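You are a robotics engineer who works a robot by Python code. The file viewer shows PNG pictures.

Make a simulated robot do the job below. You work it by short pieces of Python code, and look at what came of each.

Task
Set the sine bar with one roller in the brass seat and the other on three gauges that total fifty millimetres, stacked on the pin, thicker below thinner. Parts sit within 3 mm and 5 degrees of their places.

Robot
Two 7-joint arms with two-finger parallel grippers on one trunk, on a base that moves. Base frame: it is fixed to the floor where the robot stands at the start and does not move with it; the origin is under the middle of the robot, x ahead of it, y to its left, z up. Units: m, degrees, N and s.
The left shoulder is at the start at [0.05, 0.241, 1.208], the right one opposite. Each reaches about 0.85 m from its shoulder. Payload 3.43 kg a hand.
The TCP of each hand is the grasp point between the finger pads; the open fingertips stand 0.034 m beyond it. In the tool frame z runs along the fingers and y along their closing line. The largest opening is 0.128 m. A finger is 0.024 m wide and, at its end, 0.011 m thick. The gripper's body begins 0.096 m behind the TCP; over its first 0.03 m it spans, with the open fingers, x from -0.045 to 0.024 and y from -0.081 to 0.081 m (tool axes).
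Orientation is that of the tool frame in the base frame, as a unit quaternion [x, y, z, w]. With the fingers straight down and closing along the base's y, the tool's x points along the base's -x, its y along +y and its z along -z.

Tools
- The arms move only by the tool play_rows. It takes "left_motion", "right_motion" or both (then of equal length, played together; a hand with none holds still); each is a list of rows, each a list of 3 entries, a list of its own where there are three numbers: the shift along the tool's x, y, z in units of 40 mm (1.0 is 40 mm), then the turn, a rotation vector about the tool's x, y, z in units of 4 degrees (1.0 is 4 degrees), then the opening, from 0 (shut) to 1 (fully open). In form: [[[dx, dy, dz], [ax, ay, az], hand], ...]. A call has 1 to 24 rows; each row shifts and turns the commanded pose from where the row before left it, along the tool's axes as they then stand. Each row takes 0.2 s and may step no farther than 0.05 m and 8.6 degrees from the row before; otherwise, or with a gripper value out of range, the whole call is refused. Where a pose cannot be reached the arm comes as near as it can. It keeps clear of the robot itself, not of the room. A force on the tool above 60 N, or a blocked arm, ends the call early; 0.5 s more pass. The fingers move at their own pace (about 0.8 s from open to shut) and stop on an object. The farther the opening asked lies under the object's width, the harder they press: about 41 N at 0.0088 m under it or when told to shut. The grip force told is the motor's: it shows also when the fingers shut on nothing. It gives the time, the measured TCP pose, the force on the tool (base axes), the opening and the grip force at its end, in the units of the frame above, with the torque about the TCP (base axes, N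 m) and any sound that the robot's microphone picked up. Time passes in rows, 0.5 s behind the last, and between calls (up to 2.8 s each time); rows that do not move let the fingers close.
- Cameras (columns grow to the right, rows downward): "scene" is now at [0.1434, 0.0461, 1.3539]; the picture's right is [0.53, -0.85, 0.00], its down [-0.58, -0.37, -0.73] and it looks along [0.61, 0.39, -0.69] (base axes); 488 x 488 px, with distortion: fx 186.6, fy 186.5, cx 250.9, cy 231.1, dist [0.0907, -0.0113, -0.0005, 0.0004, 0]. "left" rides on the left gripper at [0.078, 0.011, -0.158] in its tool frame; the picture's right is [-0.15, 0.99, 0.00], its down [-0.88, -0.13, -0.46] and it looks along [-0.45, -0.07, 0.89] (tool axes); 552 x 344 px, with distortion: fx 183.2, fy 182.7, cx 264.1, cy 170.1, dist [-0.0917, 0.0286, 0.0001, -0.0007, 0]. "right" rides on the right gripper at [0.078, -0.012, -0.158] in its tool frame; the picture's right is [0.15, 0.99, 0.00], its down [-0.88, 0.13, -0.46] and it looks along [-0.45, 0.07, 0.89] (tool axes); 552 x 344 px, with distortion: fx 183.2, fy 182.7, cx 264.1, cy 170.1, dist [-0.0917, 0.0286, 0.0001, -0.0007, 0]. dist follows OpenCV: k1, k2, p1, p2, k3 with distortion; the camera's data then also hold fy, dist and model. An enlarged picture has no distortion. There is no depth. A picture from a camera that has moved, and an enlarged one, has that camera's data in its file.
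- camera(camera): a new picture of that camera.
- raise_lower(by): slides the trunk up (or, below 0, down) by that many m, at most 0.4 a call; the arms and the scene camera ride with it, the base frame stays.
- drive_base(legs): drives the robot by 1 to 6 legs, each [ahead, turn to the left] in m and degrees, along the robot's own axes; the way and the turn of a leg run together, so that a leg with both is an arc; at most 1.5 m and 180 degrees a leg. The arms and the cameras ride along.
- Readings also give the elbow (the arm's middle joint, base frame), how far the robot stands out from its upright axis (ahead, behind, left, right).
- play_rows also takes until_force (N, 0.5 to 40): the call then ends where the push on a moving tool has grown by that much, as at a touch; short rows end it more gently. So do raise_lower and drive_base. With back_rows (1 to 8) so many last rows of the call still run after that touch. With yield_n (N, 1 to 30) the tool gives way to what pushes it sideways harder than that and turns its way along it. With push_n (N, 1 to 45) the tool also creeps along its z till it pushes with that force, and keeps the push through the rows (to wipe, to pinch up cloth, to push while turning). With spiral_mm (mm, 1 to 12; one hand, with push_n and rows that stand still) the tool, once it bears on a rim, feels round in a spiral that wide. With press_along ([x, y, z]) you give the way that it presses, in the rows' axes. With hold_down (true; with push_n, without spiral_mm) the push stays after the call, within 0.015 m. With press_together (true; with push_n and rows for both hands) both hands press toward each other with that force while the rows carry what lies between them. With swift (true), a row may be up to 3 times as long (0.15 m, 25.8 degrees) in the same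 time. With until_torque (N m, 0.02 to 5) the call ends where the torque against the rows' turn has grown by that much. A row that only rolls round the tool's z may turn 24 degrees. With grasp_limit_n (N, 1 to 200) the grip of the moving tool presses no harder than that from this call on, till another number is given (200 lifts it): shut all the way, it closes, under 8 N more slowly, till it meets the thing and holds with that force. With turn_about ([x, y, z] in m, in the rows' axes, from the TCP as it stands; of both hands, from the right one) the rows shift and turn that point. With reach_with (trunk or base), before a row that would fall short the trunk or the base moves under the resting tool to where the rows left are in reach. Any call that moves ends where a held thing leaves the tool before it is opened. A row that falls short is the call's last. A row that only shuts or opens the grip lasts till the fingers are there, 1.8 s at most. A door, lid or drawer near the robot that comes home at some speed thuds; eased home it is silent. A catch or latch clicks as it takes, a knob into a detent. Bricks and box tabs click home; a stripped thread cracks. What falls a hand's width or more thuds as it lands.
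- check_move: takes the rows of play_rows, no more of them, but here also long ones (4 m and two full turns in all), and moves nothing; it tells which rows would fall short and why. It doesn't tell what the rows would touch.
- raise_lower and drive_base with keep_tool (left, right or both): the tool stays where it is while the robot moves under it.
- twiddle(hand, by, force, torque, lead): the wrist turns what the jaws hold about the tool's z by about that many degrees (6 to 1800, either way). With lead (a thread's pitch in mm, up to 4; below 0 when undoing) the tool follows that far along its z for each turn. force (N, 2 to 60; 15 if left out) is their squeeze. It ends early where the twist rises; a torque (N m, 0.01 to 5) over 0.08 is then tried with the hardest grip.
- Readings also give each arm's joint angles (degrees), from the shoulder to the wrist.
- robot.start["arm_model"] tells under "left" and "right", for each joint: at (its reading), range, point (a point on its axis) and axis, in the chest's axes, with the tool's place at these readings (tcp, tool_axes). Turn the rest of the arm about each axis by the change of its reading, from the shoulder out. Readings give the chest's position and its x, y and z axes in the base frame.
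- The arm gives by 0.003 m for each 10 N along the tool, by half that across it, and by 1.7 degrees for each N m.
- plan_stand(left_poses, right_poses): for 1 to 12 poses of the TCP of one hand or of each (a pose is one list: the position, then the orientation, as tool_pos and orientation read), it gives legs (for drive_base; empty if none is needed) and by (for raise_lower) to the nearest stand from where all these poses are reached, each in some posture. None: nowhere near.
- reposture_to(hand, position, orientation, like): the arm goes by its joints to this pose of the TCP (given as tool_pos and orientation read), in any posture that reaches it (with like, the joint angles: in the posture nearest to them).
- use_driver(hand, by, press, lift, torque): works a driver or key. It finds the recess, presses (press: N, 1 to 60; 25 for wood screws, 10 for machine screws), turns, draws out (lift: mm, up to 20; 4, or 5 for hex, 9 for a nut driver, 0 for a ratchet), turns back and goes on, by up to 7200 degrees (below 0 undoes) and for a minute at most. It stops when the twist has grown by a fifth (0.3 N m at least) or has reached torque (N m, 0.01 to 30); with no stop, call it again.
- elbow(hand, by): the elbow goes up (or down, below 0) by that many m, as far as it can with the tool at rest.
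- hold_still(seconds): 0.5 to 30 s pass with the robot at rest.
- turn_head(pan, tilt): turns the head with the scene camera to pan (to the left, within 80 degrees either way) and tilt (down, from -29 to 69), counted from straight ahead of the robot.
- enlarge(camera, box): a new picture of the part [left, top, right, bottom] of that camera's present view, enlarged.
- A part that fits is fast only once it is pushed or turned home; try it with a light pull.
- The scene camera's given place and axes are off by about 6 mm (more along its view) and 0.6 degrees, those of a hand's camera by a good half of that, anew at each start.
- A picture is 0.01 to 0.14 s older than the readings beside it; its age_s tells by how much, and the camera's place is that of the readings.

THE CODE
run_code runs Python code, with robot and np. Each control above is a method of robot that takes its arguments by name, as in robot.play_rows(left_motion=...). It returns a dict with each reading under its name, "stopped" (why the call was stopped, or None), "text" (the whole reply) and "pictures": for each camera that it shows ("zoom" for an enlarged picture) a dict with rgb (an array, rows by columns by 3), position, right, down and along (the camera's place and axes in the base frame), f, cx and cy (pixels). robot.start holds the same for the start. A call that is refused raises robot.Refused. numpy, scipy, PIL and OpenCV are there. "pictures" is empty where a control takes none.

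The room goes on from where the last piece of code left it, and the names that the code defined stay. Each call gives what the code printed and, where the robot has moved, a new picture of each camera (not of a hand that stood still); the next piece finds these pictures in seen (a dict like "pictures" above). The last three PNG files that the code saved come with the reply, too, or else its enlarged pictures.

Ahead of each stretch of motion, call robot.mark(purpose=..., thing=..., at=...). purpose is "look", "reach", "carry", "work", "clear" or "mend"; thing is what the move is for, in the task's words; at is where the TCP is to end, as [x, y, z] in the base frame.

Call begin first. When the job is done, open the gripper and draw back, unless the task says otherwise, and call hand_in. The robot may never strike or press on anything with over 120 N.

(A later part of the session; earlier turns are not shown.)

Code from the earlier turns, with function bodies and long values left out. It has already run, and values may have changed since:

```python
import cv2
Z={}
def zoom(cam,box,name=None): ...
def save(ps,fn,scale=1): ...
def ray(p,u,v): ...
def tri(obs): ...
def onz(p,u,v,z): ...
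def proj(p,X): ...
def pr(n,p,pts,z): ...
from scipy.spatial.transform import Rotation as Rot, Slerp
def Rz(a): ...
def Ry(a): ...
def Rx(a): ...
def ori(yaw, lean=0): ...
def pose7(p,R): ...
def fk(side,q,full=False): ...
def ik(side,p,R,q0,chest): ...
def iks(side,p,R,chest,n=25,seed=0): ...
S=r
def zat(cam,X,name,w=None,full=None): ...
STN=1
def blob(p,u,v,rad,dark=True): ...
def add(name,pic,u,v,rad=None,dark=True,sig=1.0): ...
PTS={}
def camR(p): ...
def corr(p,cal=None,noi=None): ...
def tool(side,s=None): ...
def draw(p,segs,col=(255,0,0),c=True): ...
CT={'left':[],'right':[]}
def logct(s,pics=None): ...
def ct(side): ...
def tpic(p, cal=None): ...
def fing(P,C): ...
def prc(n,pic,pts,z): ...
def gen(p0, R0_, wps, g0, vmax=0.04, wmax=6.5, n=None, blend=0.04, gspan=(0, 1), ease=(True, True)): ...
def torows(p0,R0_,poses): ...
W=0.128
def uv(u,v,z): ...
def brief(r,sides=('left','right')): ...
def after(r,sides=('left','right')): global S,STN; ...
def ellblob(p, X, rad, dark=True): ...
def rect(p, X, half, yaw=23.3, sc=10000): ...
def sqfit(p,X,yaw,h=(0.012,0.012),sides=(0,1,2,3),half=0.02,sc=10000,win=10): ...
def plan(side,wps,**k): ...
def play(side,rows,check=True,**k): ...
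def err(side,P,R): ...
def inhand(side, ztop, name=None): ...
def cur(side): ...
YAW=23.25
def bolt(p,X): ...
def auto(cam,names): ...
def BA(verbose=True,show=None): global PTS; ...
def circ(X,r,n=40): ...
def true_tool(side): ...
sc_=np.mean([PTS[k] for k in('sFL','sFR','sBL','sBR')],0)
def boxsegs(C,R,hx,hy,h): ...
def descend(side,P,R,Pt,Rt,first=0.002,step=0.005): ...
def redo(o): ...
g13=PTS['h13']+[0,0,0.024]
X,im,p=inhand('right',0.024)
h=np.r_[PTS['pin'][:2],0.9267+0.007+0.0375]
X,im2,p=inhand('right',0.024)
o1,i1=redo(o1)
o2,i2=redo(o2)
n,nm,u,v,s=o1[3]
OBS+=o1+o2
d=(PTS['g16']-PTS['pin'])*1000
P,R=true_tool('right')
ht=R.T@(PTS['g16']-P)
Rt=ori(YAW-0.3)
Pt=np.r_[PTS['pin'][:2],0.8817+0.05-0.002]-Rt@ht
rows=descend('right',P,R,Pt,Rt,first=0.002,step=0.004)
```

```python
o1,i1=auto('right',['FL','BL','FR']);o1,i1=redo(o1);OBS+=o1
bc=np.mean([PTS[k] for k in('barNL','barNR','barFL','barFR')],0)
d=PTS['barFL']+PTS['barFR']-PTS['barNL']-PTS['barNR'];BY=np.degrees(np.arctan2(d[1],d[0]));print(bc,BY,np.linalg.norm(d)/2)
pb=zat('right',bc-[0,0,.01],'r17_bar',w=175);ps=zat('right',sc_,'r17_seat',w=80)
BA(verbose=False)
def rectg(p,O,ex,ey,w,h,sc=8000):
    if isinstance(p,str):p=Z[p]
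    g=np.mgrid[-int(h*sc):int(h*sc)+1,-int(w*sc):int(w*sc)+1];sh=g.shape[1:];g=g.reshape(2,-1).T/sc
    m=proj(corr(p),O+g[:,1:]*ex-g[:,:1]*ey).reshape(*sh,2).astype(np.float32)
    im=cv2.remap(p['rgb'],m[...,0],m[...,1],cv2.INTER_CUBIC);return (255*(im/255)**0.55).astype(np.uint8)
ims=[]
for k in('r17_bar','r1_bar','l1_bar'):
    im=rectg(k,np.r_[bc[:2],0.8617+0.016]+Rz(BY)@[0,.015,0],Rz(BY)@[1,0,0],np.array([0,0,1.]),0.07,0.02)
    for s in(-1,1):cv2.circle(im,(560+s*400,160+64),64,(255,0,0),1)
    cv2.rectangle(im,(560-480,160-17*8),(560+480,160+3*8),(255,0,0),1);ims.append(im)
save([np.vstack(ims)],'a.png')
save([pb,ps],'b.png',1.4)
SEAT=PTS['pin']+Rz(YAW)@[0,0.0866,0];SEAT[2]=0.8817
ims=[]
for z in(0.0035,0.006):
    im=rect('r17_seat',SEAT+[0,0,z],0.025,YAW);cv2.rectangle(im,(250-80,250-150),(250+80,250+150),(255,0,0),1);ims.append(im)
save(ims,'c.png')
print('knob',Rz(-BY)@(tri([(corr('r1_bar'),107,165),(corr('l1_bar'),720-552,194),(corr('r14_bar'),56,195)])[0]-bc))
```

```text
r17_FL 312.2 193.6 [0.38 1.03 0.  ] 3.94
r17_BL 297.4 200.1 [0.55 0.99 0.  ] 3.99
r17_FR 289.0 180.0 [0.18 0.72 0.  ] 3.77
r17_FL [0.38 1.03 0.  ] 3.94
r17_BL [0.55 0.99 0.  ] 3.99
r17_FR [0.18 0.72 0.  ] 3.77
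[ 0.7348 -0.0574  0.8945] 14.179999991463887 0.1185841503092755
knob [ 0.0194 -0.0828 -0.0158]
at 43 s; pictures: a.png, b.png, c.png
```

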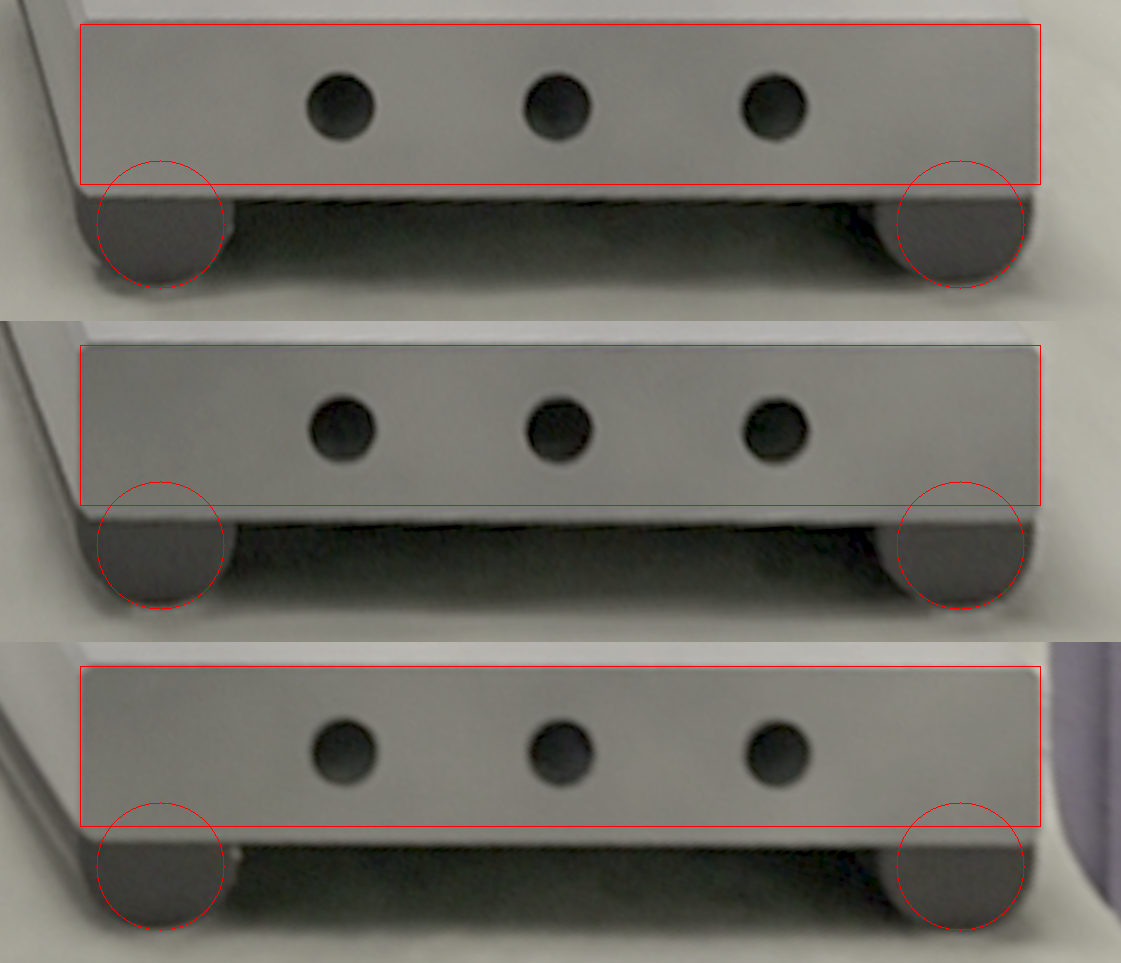

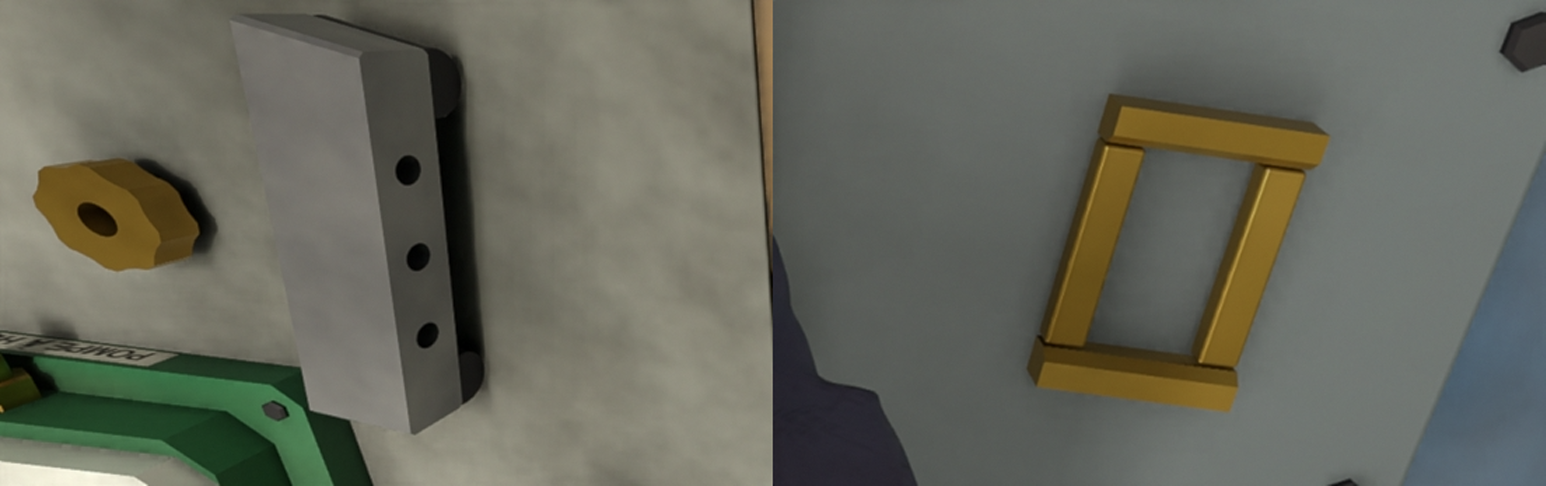

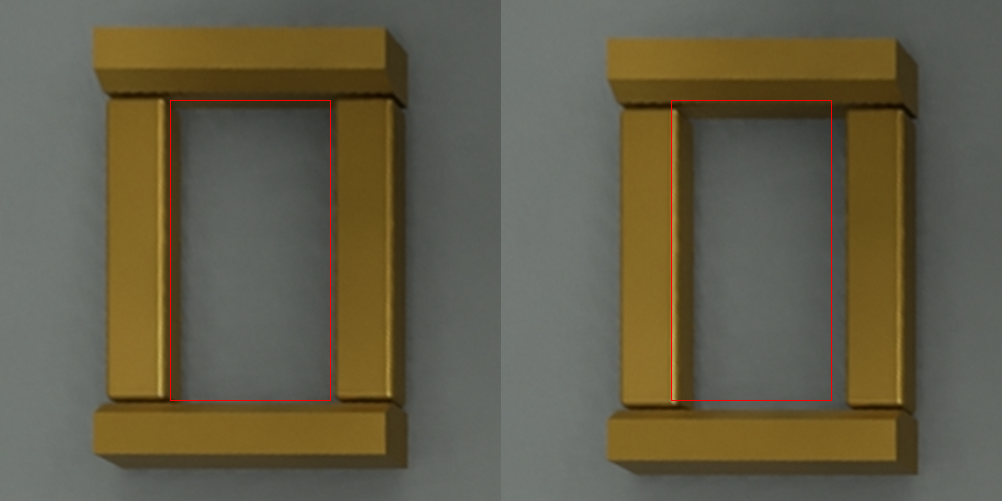

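```python
ZT=0.8617
BC=np.r_[bc[:2],ZT+0.021]
Rg=ori(BY,-20);Pg=BC-Rg@[0,0,0.022];pre=Pg-Rg@[0,0,0.045]
P,R=cur('right')
robot.mark(purpose='clear',thing='13 mm gauge',at=P.tolist())
r=play('right',[[[0,0,0],[0,0,0],0.05/W]],check=False)
P,R=cur('right')
rows=plan('right',[(np.r_[P[:2],1.02],R,0.05/W),(Pg-Rg@[0,0,0.115],Rg,0.05/W),(pre,Rg,0.05/W)],vmax=0.04,blend=0.04)
robot.mark(purpose='reach',thing='sine bar',at=Pg.tolist())
r=play('right',rows);err('right',pre,Rg)
pb=zat('right',bc,'r%d_bar'%STN,w=180)
save([pb,zat('scene',[.6306,.1449,.91],'s%d_g'%STN,w=45)],'a.png')
save([sqfit(pb,bc,BY,h=(0.059,0.015),half=0.066,sc=6000,win=14)],'b.png')
```

```text
t 44.5 stopped None
right [0.6312, 0.1455, 0.9563] [-0.197, 0.98, -0.001, 0.0] F [-0.7, -0.9, 0.1] T [-0.01, -0.02, 0.0] w 0.0502 0.0 [88.6, 25.7, -91.1, 99.2, -91.5, 88.7, -105.9]
  > right joints allow a turn about the tool's z of: [280.0, -60.0]
t 47.4 stopped None
right [0.7575, -0.0526, 0.9421] [-0.124, 0.977, -0.02, -0.174] F [0.4, -0.1, -0.7] T [0.02, 0.01, 0.03] w 0.0502 0.1 [84.1, 43.7, -88.9, 71.2, -80.8, 101.9, -142.8]
  > right joints allow a turn about the tool's z of: [320.0, -30.0]
at [ 0.7574 -0.0527  0.9423] err mm [ 0.32 -0.92 -3.38] deg [0.15 0.25 0.28]
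{0: (58.66, 14.36, 0.18), 1: (15.15, 14.42, 0.2), 2: (60.47, 14.23, 0.22), 3: (15.33, 14.31, 0.22)}
at 47 s; pictures: scene, right, a.png, b.png
```

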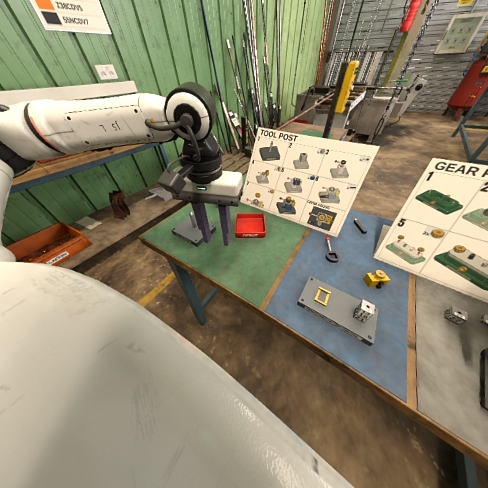

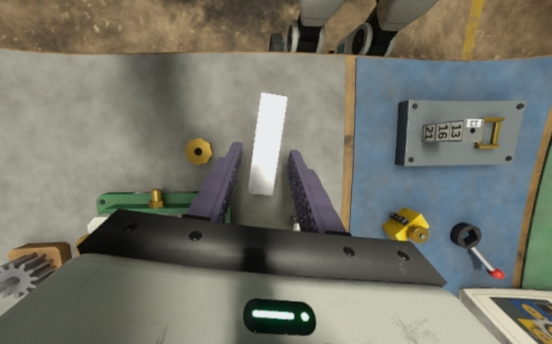

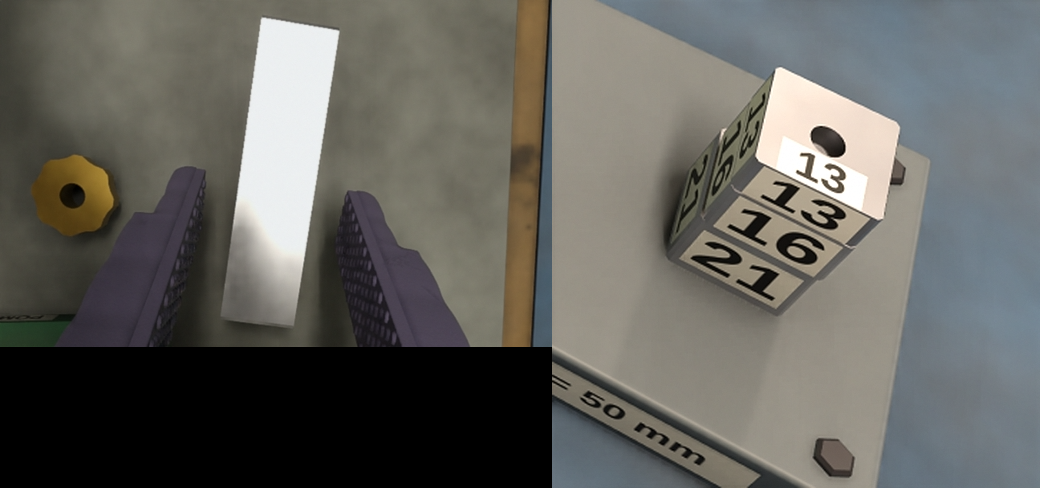

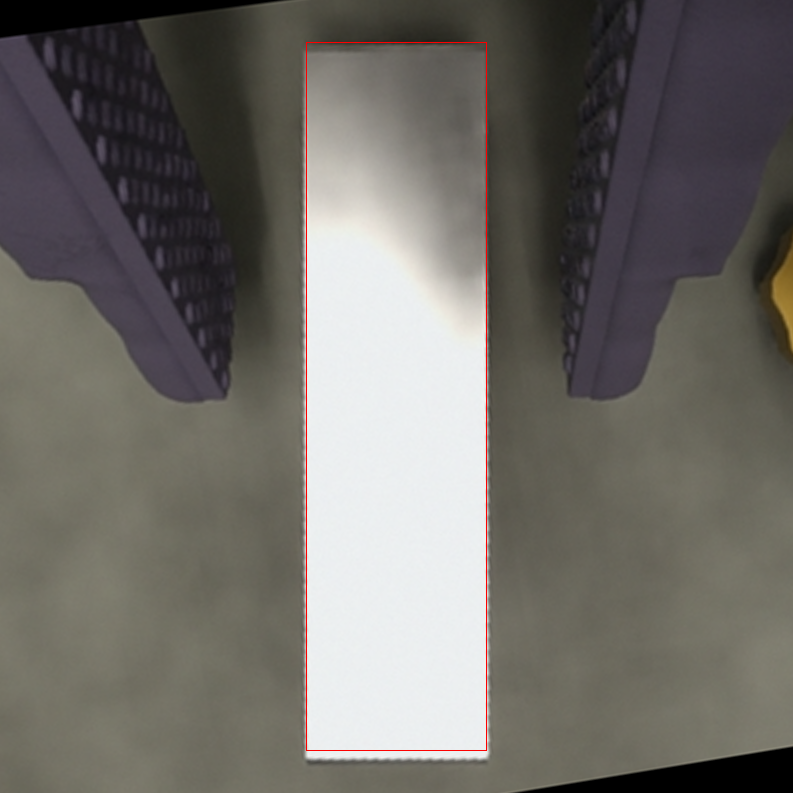

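```python
o1,i1=auto('right',['FL','BL','FR','BR']);o1,i1=redo(o1);OBS+=o1
CTM={s:ct(s) for s in CT}
BA(show=['pin'])
save([i1],'a.png')
im=sqfit(pb,bc,BY,h=(0.059,0.015),half=0.066,sc=6000,win=14)
P,R=true_tool('right');print(P,cur('right')[0],S['trunk travel left (down, up)'],S['chest position'])
```

```text
r19_FL 366.1 174.0 [-0.91 -0.9   0.  ] 4.38
r19_BL 364.4 182.4 [-0.99 -0.91  0.  ] 4.36
r19_FR 319.1 170.9 [-0.81 -0.84  0.  ] 4.06
r19_BR 318.0 185.2 [-0.94 -0.87  0.  ] 4.06
r19_FL [-0.91 -0.9   0.  ] 4.37
r19_BL [-0.99 -0.91  0.  ] 4.36
r19_FR [-0.81 -0.84  0.  ] 4.07
r19_BR [-0.94 -0.87  0.  ] 4.06
cost 67.76898607509243 rms 0.5043381785635592
scene [ 5.39  7.45 -2.41] [-0.439 -0.272  0.157] sd [0.64 0.75 0.62] [0.068 0.058 0.052]
left [-0.42 -2.58 -0.88] [-0.043 -0.116 -0.012] sd [0.29 0.33 0.56] [0.056 0.046 0.047]
right [-0.12 -1.82  6.45] [-0.138 -0.107 -0.215] sd [0.28 0.33 0.57] [0.059 0.041 0.045]
    ('right', 19) [ 0.25  0.67 -0.1 ] [-0.024 -0.01   0.03 ]
pin [630.37 144.48 927.01] [0.29 0.26 0.58]
{0: (59.55, 14.31, 0.18), 1: (14.74, 14.36, 0.2), 2: (59.8, 14.2, 0.23), 3: (15.8, 14.27, 0.21)}
[ 0.7579 -0.0522  0.9425] [ 0.7574 -0.0527  0.9422] [-0.379, 0.022] [0.1951, 0.0394, 1.2113]
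at 47 s; pictures: a.png
```

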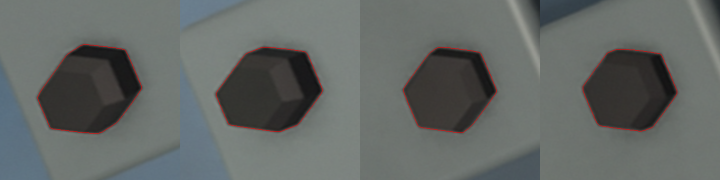

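```python
BY=14.3;ZT=0.8619
BC=np.r_[bc[:2],ZT+0.021]+Rz(BY)@[-0.0001,0.0005,0]
Rg=ori(BY-0.2,-20);Pg=BC-Rg@[0,0,0.022]
robot.mark(purpose='reach',thing='sine bar',at=Pg.tolist())
rows=torows(P,R,gen(P,R,[(Pg,Rg,0.05/W)],0.05/W,n=4))+[[[0,0,0],[0,0,0],0.05/W],[[0,0,0],[0,0,0],0.0]]
r=play('right',rows);err('right',Pg,Rg)
pb=zat('right',bc,'r%d_bar'%STN,w=200)
o1,i1=auto('right',['FL','BL','FR','BR']);o1,i1=redo(o1);save([i1],'b.png')
BOX=[170,75,370,200]
ref=zoom('right',BOX,'bar_ref');ref['cam']='right';ref['stn']=STN
save([ref],'a.png',1.5)
```

```text
t 49.6 stopped None
right [0.7415, -0.0557, 0.9032] [-0.118, 0.978, -0.023, -0.17] F [-0.1, 0.9, 0.1] T [-0.03, 0.1, -0.02] w 0.0296 41.2 [80.1, 45.6, -89.8, 75.7, -82.5, 97.1, -140.3]
  > right joints allow a turn about the tool's z of: [310.0, -30.0]
at [ 0.742  -0.0555  0.9034] err mm [ 0.1  -0.37 -0.16] deg [-0.2  -0.3  -0.27]
Traceback (most recent call last):
  File "code40", line 9, in <module>
    o1,i1=auto('right',['FL','BL','FR','BR']);o1,i1=redo(o1);save([i1],'b.png')
          ~~~~^^^^^^^^^^^^^^^^^^^^^^^^^^^^^^^
  File "code22", line 16, in auto
    (u,v),X,im,rad=bolt(p,PTS[n]) if n in('FL','FR','BL','BR') else ellblob(p,PTS[n],RAD.get(n,.0033),n!='pin')
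                   ~~~~^^^^^^^^^^
  File "code22", line 8, in bolt
    m=ndi.binary_fill_holes((g<(hi+lo)/2)&(d<0.007*sc));lab,n=ndi.label(m);k=np.bincount(lab.ravel())[1:].argmax()+1
                                                                             ~~~~~~~~~~~~~~~~~~~~~~~~~~~~~~~~~~~^^
ValueError: attempt to get argmax of an empty sequence
at 50 s; pictures: scene, right, 363_zoom.png, 365_zoom.png
```

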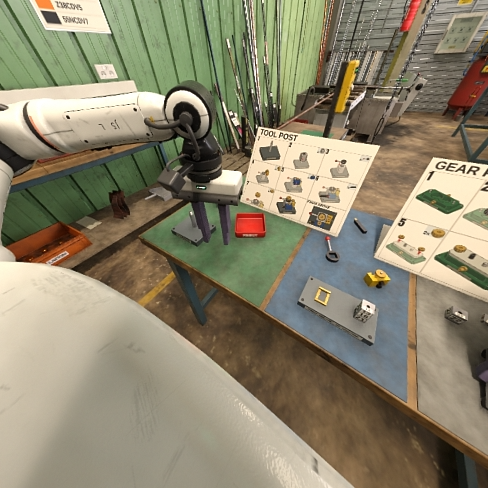

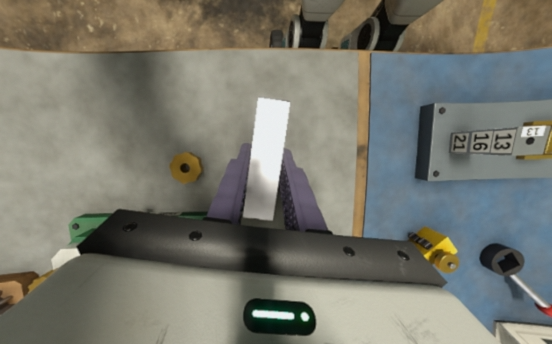

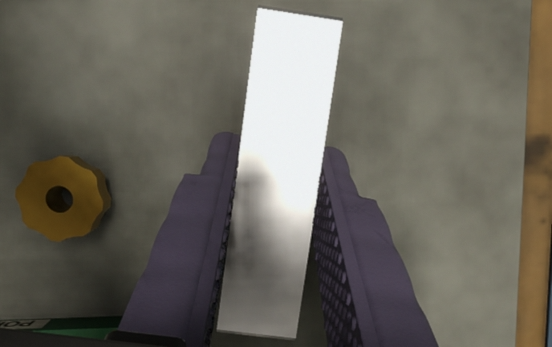

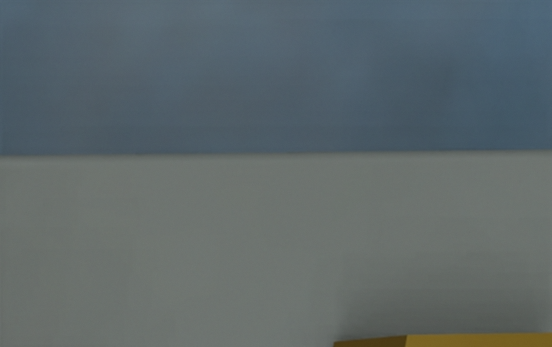

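```python
o1,i1=auto('right',['FR','BR']);o1,i1=redo(o1);OBS+=o1
BA(show=['pin'])
P,R=true_tool('right');print(P,cur('right')[0])
top=np.r_[BC[:2],ZT+0.033]
im=sqfit(pb,top,BY,h=(0.059,0.015),half=0.066,sc=6000,win=14)
def ends(tag):
    out=[]
    for nm,box in(('lo',[228,85,320,142]),('hi',[216,178,308,235])):
        p=zoom('right',box,'bar_%s_%s'%(nm,tag));p['cam']='right';p['stn']=STN;out.append(p)
    return out
e0=ends('ref')
# bar frame: origin midway between roller axes, x toward the (future) high end, z to the top face
Bp=R.T@(np.r_[BC[:2],ZT+0.010]-P);BR_=R.T@Rz(BY)
def barsegs(p,Rb):
    sg=boxsegs(np.array([0,0,0.001]),np.eye(3),.06,.015,.022)
    for x in(-.05,.05):
        for y in(-.015,.015):sg.append([np.array([x+.01*np.cos(a),y,.01*np.sin(a)]) for a in np.linspace(0,-np.pi,20)])
    return [[p+Rb@x for x in s] for s in sg]
save([draw(p,barsegs(P+R@Bp,R@BR_)) for p in e0],'a.png',1.4)
ZP=0.8819
SEAT=PTS['pin']+Rz(YAW)@[0,0.0866,0];SEAT[2]=ZP
Rb=Rz(YAW-90)@Ry(-30);pbf=SEAT+[0,0,0.01]+Rb@[0.05,0,0]
Rf=Rb@BR_.T;Pf=pbf-Rf@Bp;print(Pf,Rf[:,2],pbf+Rb@[0.05,0,0],PTS['pin'])
wps=[(P+[0,0,0.10],R,0),(Pf+[0,0,0.065],Rf,0),(Pf+[0,0,0.014],Rf,0)]
poses=gen(P,R,wps,0,vmax=0.028,wmax=7.0,blend=0.04)
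for p_,R_,g in poses:
    c=p_+R_@Bp;M=R_@BR_;print(Rz(-YAW)@(c+M@[-.05,0,0])-[0,0,.01],Rz(-YAW)@(c+M@[.05,0,0])-[0,0,.01])
rows=torows(P,R,poses);print(len(rows),robot.check_move(right_motion=rows)['text'])
```

```text
r20_FR 335.3 181.2 [ 0.96 -0.49  0.  ] 4.14
r20_BR 329.8 200.8 [ 0.73 -0.51  0.  ] 4.15
r20_FR [ 0.96 -0.49  0.  ] 4.14
r20_BR [ 0.73 -0.51  0.  ] 4.15
cost 68.46230641114354 rms 0.5004656866475028
scene [ 5.4   7.5  -2.38] [-0.44  -0.275  0.153] sd [0.64 0.75 0.61] [0.068 0.058 0.051]
left [-0.42 -2.61 -0.8 ] [-0.044 -0.114 -0.018] sd [0.29 0.33 0.55] [0.056 0.045 0.046]
right [-0.14 -1.84  6.5 ] [-0.135 -0.102 -0.221] sd [0.28 0.33 0.56] [0.058 0.041 0.044]
    ('right', 20) [ 0.13 -0.32 -0.41] [ 0.022  0.018 -0.002]
pin [630.43 144.49 926.88] [0.28 0.26 0.57]
[ 0.7421 -0.0553  0.904 ] [ 0.742  -0.0555  0.9034]
{0: (59.03, 15.19, 2.67), 1: (15.72, 14.27, 0.39), 2: (59.51, 14.07, 0.19), 3: (14.78, 14.21, 0.2)}
[0.6094 0.1929 0.9485] [ 0.0689 -0.1636 -0.9841] [0.6304 0.1445 0.9419] [0.6304 0.1445 0.9269]
[ 0.6031 -0.3345  0.871 ] [ 0.7019 -0.3501  0.871 ]
[ 0.6031 -0.3345  0.8893] [ 0.7019 -0.3501  0.8893]
[ 0.6031 -0.3345  0.9167] [ 0.7019 -0.3501  0.9167]
[ 0.6031 -0.3314  0.9409] [ 0.7017 -0.3482  0.9413]
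[ 0.6032 -0.3191  0.9554] [ 0.7008 -0.3407  0.9574]
[ 0.6037 -0.2975  0.9601] [ 0.699  -0.3275  0.965 ]
[ 0.6049 -0.2706  0.9587] [ 0.6961 -0.3106  0.9676]
[ 0.6066 -0.2441  0.9573] [ 0.6925 -0.2935  0.9704]
[ 0.6088 -0.218   0.9558] [ 0.6883 -0.2761  0.9732]
[ 0.6114 -0.1926  0.9543] [ 0.6835 -0.2583  0.9761]
[ 0.6144 -0.1677  0.9529] [ 0.6781 -0.2401  0.9791]
[ 0.6176 -0.1435  0.9515] [ 0.6722 -0.2215  0.9821]
[ 0.6211 -0.1199  0.9503] [ 0.6659 -0.2023  0.9851]
[ 0.6248 -0.097   0.9492] [ 0.6591 -0.1824  0.9881]
[ 0.6285 -0.0748  0.9483] [ 0.6521 -0.162   0.991 ]
[ 0.6322 -0.0532  0.9475] [ 0.6448 -0.1409  0.9939]
[ 0.6352 -0.0358  0.9424] [ 0.6386 -0.1229  0.9915]
[ 0.6363 -0.0295  0.9233] [ 0.6363 -0.1161  0.9733]
[ 0.6363 -0.0295  0.905 ] [ 0.6363 -0.1161  0.955 ]
[ 0.6363 -0.0295  0.8959] [ 0.6363 -0.1161  0.9459]
20 every row is in reach
at 50 s; pictures: scene, a.png
```

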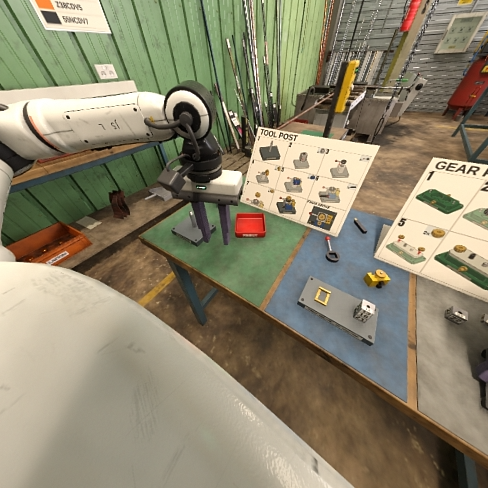

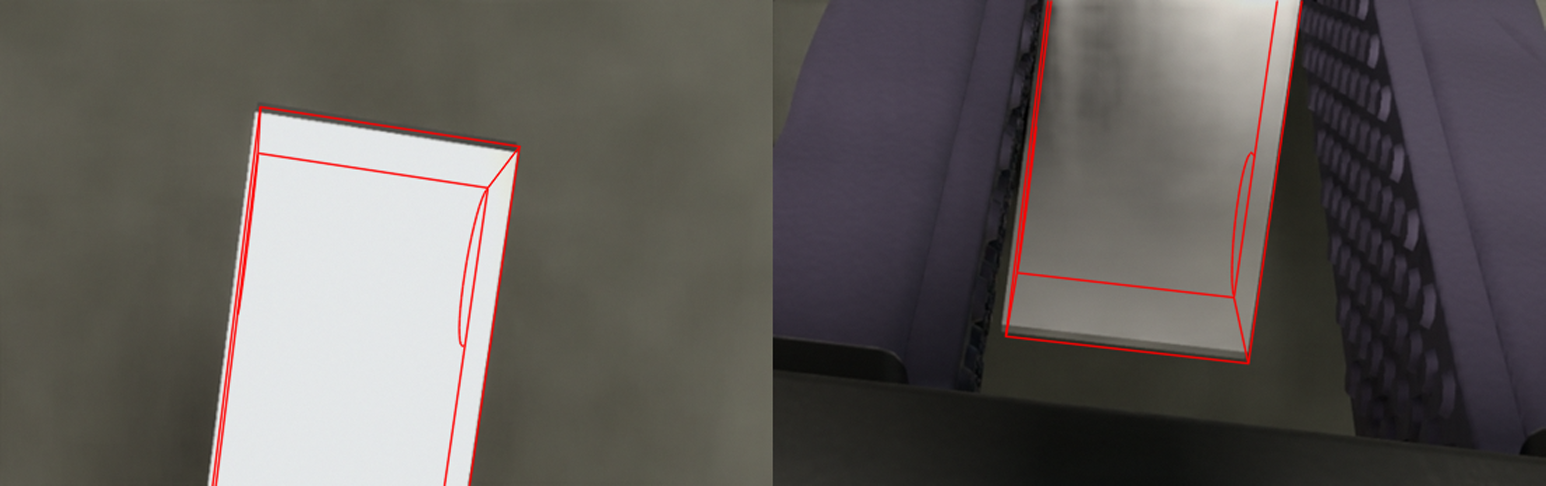

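```python
Bp=R.T@(np.r_[BC[:2],ZT+0.010]+Rz(BY)@[-0.0002,-0.00045,0]-P);BR_=R.T@Rz(BY-0.08)
Rf=Rb@BR_.T;Pf=pbf-Rf@Bp
hv=Pf+[0,0,0.016]
wps=[(P+[0,0,0.11],R,0),(Pf+[0,0,0.08],Rf,0),(hv,Rf,0)]
rows=torows(P,R,gen(P,R,wps,0,vmax=0.028,wmax=7.0,blend=0.04));print(len(rows))
robot.mark(purpose='carry',thing='sine bar',at=hv.tolist())
r=play('right',rows);err('right',hv,Rf)
e1=ends('hov')
save([np.vstack([np.hstack([p['rgb'] for p in e]) for e in(e0,e1)])],'a.png')
sv=zat('scene',pbf,'s%d_bar'%STN,w=85);lv=zat('left',SEAT+[0,0,.02],'l%d_bar'%STN,w=92)
save([sv,lv],'b.png',1.4)
```

```text
21
t 54.4 stopped None
right [0.6107, 0.1924, 0.9659] [0.549, 0.832, -0.05, 0.069] F [0.5, -0.3, -7.8] T [0.02, 0.01, 0.01] w 0.0296 40.9 [94.9, 9.0, -97.8, 87.1, -86.5, 92.8, -12.3]
  > right joints allow a turn about the tool's z of: [180.0, -160.0]
at [0.6111 0.1925 0.9658] err mm [ 1.21 -0.39  1.18] deg [0.39 0.48 0.26]
at 54 s; pictures: scene, right, a.png, b.png
```

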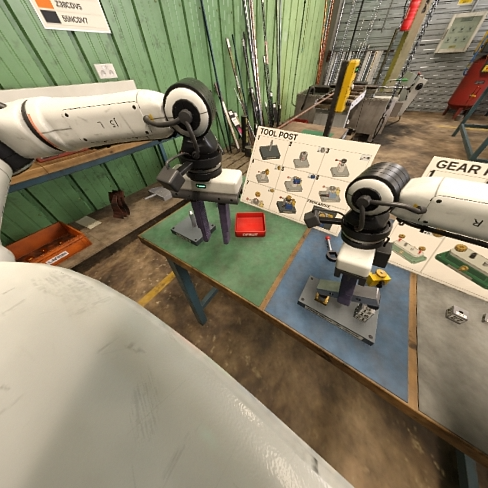

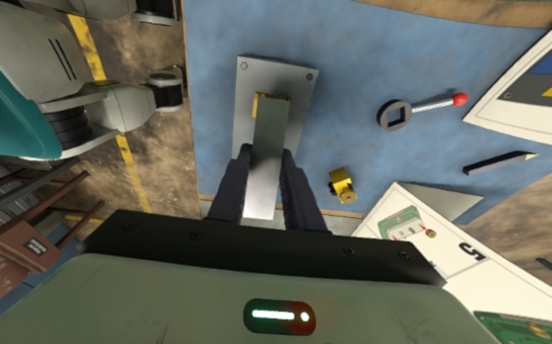

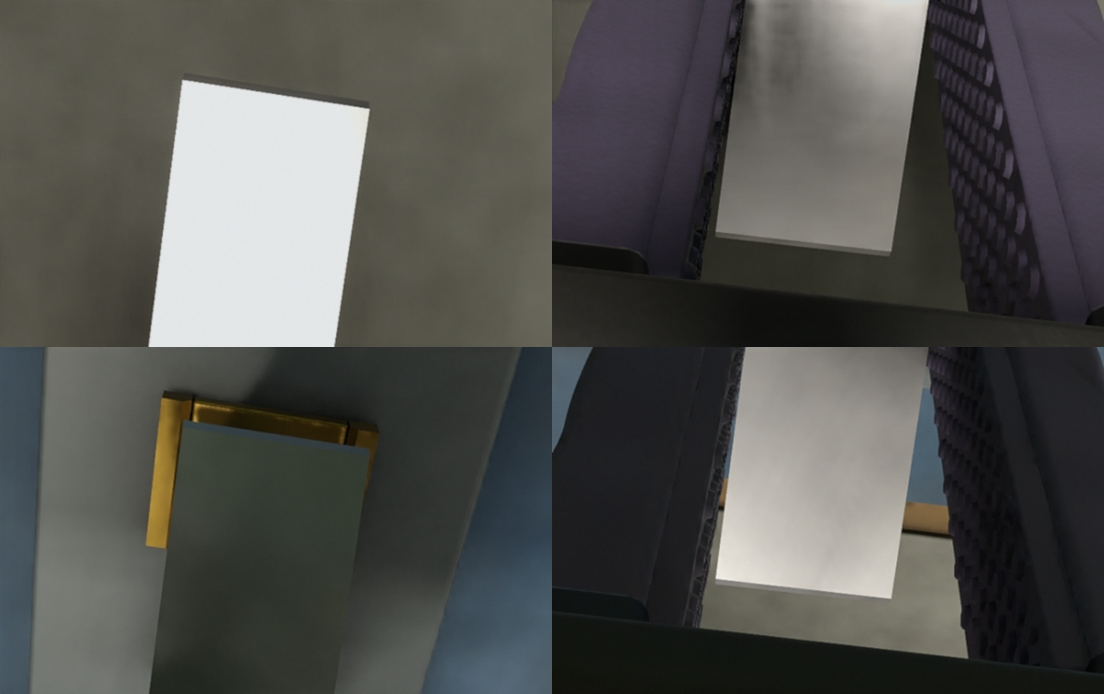

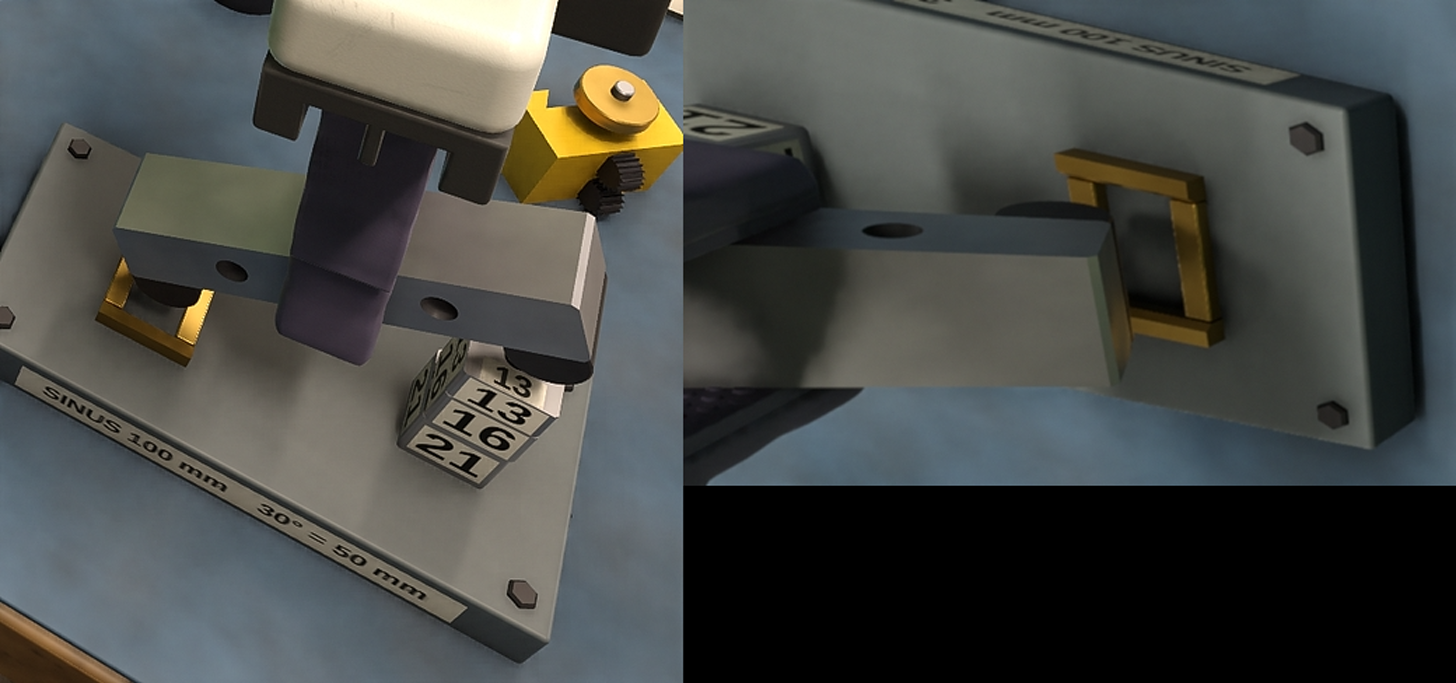

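```python
o1,i1=auto('right',['FL','BL']);o2,i2=auto('scene',['FL','BL','FR']);o3,i3=auto('left',['FL','BL','FR'])
o,i=redo(o1+o2+o3);save([i],'c.png');OBS+=o
CTM={s:ct(s) for s in CT}
BA(show=['pin'])
P,R=true_tool('right');print(P,cur('right')[0])
def rep(c,M):
    print('low roller - seat',Rz(-YAW)@(c+M@[-.05,0,0]-SEAT-[0,0,.01])*1000,'high roller - stack top',Rz(-YAW)@(c+M@[.05,0,0]-np.r_[PTS['pin'][:2],ZP+0.06])*1000,'rot',Rz(-YAW)@np.degrees(Rot.from_matrix(M@Rb.T).as_rotvec()))
rep(P+R@Bp,R@BR_)
seatsegs=[[SEAT+Rz(YAW)@[a*.021,b*.0145,0.006] for a,b in((1,1),(1,-1),(-1,-1),(-1,1),(1,1))]]
save([draw(p,barsegs(P+R@Bp,R@BR_)+seatsegs) for p in (sv,lv)],'a.png',1.6)
save([draw(p,barsegs(P+R@Bp,R@BR_)+seatsegs) for p in e1],'b.png',1.4)
```

```text
r21_FL 297.1 170.9 [ 1.71 -0.32  0.  ] 3.77
r21_BL 301.1 180.1 [ 1.73 -0.44  0.  ] 3.9
s21_FL 234.5 208.3 [0.07 0.19 0.  ] 3.89
s21_BL 237.5 208.6 [-0.33  0.05  0.  ] 3.73
s21_FR 230.3 198.0 [0.07 0.2  0.  ] 3.93
l21_FL 292.8 200.2 [1.04 0.82 0.  ] 3.93
l21_BL 299.5 192.4 [0.8  0.73 0.  ] 4.04
l21_FR 293.0 200.3 [0.56 1.13 0.  ] 4.13
r21_FL [ 1.72 -0.32  0.  ] 3.77
r21_BL [ 1.71 -0.45  0.  ] 3.92
s21_FL [0.07 0.19 0.  ] 3.89
s21_BL [-0.33  0.05  0.  ] 3.74
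s21_FR [0.08 0.2  0.  ] 3.93
l21_FL [1.04 0.82 0.  ] 3.94
l21_BL [0.79 0.72 0.  ] 4.06
l21_FR [0.55 1.14 0.  ] 4.13
cost 74.66879687480018 rms 0.5027156293705052
scene [ 5.45  7.49 -2.53] [-0.432 -0.252  0.168] sd [0.62 0.73 0.58] [0.066 0.056 0.05 ]
left [-0.43 -2.58 -0.95] [-0.035 -0.138 -0.006] sd [0.28 0.32 0.52] [0.055 0.043 0.044]
right [-0.38 -1.92  6.35] [-0.138 -0.11  -0.207] sd [0.27 0.32 0.52] [0.057 0.04  0.042]
    ('left', 21) [ 0.21 -0.62 -0.52] [ 0.047 -0.026 -0.02 ]
    ('right', 21) [-0.82 -0.55 -0.47] [ 0.027 -0.014 -0.04 ]
    ('scene', 21) [ 0.    0.04 -0.14] [0.009 0.015 0.016]
pin [630.58 144.29 926.93] [0.26 0.23 0.53]
[0.6103 0.1929 0.9656] [0.6111 0.1925 0.9657]
low roller - seat [-0.0966  0.4272 17.3846] high roller - stack top [ 0.4562  0.1481 16.4634] rot [0.6067 0.2665 0.2518]
at 54 s; pictures: c.png, a.png, b.png
```

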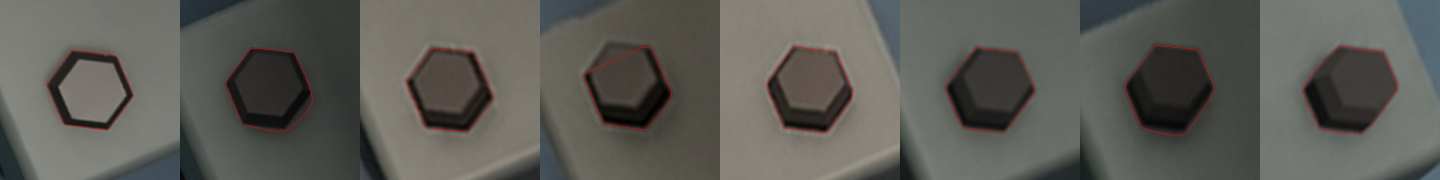

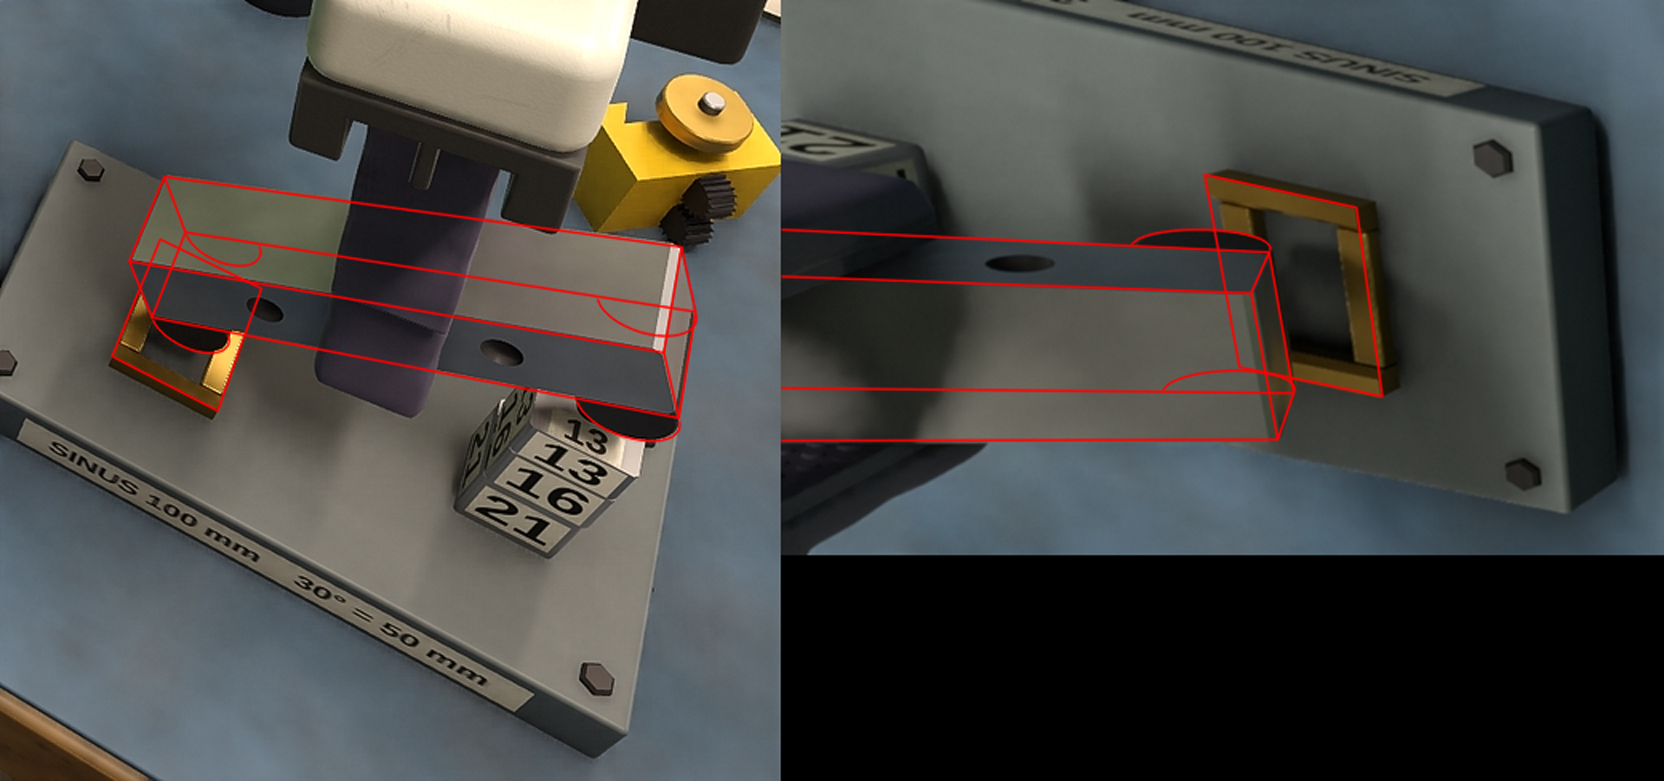

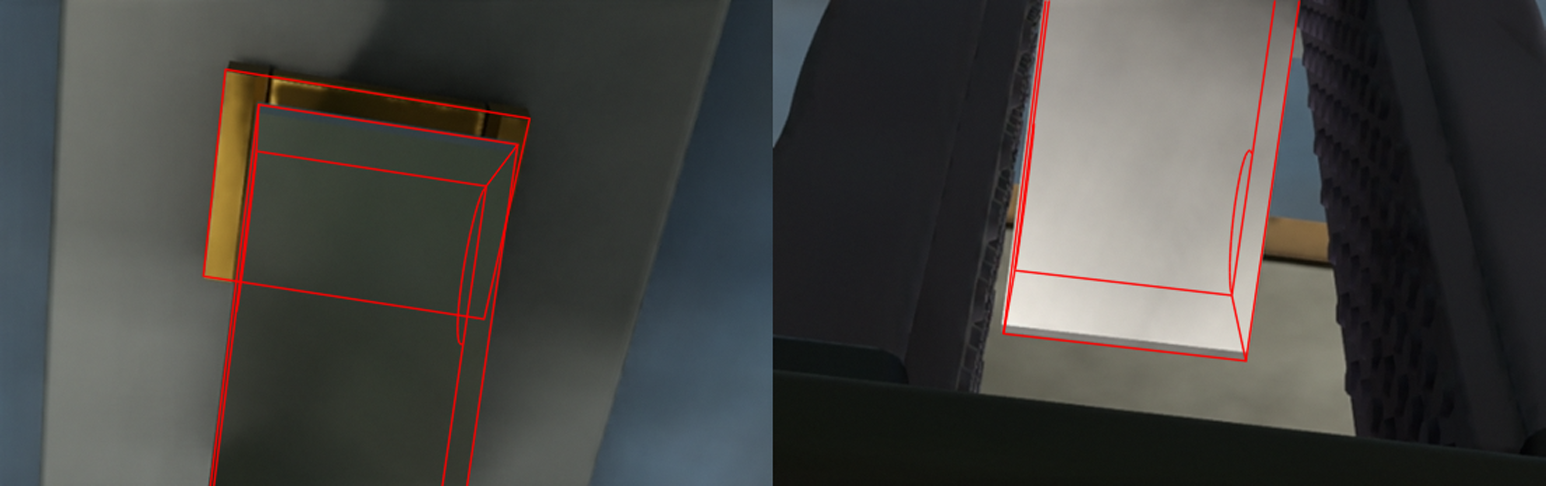

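```python
Rf=Rb@BR_.T;Pf=pbf-Rf@Bp
Pt=Pf-[0,0,0.0035]
rows=descend('right',P,R,Pt,Rf,first=0.003,step=0.003)
robot.mark(purpose='carry',thing='sine bar',at=Pf.tolist())
r=play('right',rows,until_force=10);err('right',Pf,Rf)
e2=ends('set')
sv=zat('scene',pbf,'s%d_bar'%STN,w=85);lv=zat('left',SEAT+[0,0,.01],'l%d_bar'%STN,w=80)
o1,i1=auto('right',['FL','BL']);o2,i2=auto('scene',['FL','FR']);o3,i3=auto('left',['FL','BL','FR'])
o,i=redo(o1+o2+o3);OBS=[x for x in OBS if x[1]!='s21_BL']+o
BA(verbose=False)
P,R=true_tool('right');rep(P+R@Bp,R@BR_)
save([sv,lv],'a.png',1.6)
save([draw(p,barsegs(pbf,Rb)) for p in (sv,lv)],'b.png',1.6)
save([draw(p,barsegs(pbf,Rb)) for p in e2],'c.png',1.4)
```

```text
t 56.0 stopped None
right [0.6097, 0.1923, 0.9482] [0.553, 0.828, -0.048, 0.074] F [-0.3, -1.1, 1.6] T [0.13, 0.2, 0.02] w 0.0296 40.8 [93.4, 8.4, -99.2, 86.8, -88.2, 91.6, -11.4]
  > right joints allow a turn about the tool's z of: [180.0, -160.0]
at [0.6098 0.1919 0.9485] err mm [-0.07 -1.02 -0.1 ] deg [ 0.04 -0.07 -0.25]
r22_FL 282.5 178.1 [ 0.2 -1.4  0. ] 3.78
r22_BL 289.5 180.1 [ 0.17 -1.43  0.  ] 3.91
s22_FL 234.3 207.7 [-0.02  0.12  0.  ] 3.89
s22_FR 229.3 196.8 [-0.02  0.12  0.  ] 3.94
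l22_FL 295.0 201.9 [0.88 0.66 0.  ] 3.94
l22_BL 301.7 193.6 [0.69 0.61 0.  ] 4.02
l22_FR 287.8 203.5 [0.52 0.93 0.  ] 4.14
r22_FL [ 0.2 -1.4  0. ] 3.79
r22_BL [ 0.14 -1.45  0.  ] 3.94
s22_FL [-0.02  0.11  0.  ] 3.9
s22_FR [-0.02  0.12  0.  ] 3.94
l22_FL [0.89 0.66 0.  ] 3.95
l22_BL [0.69 0.61 0.  ] 4.04
l22_FR [0.53 0.93 0.  ] 4.14
low roller - seat [-0.0418 -0.3925  0.2849] high roller - stack top [-0.3396 -0.0533  0.3146] rot [-0.0198 -0.0371 -0.2244]
at 56 s; pictures: scene, right, a.png, b.png, c.png
```

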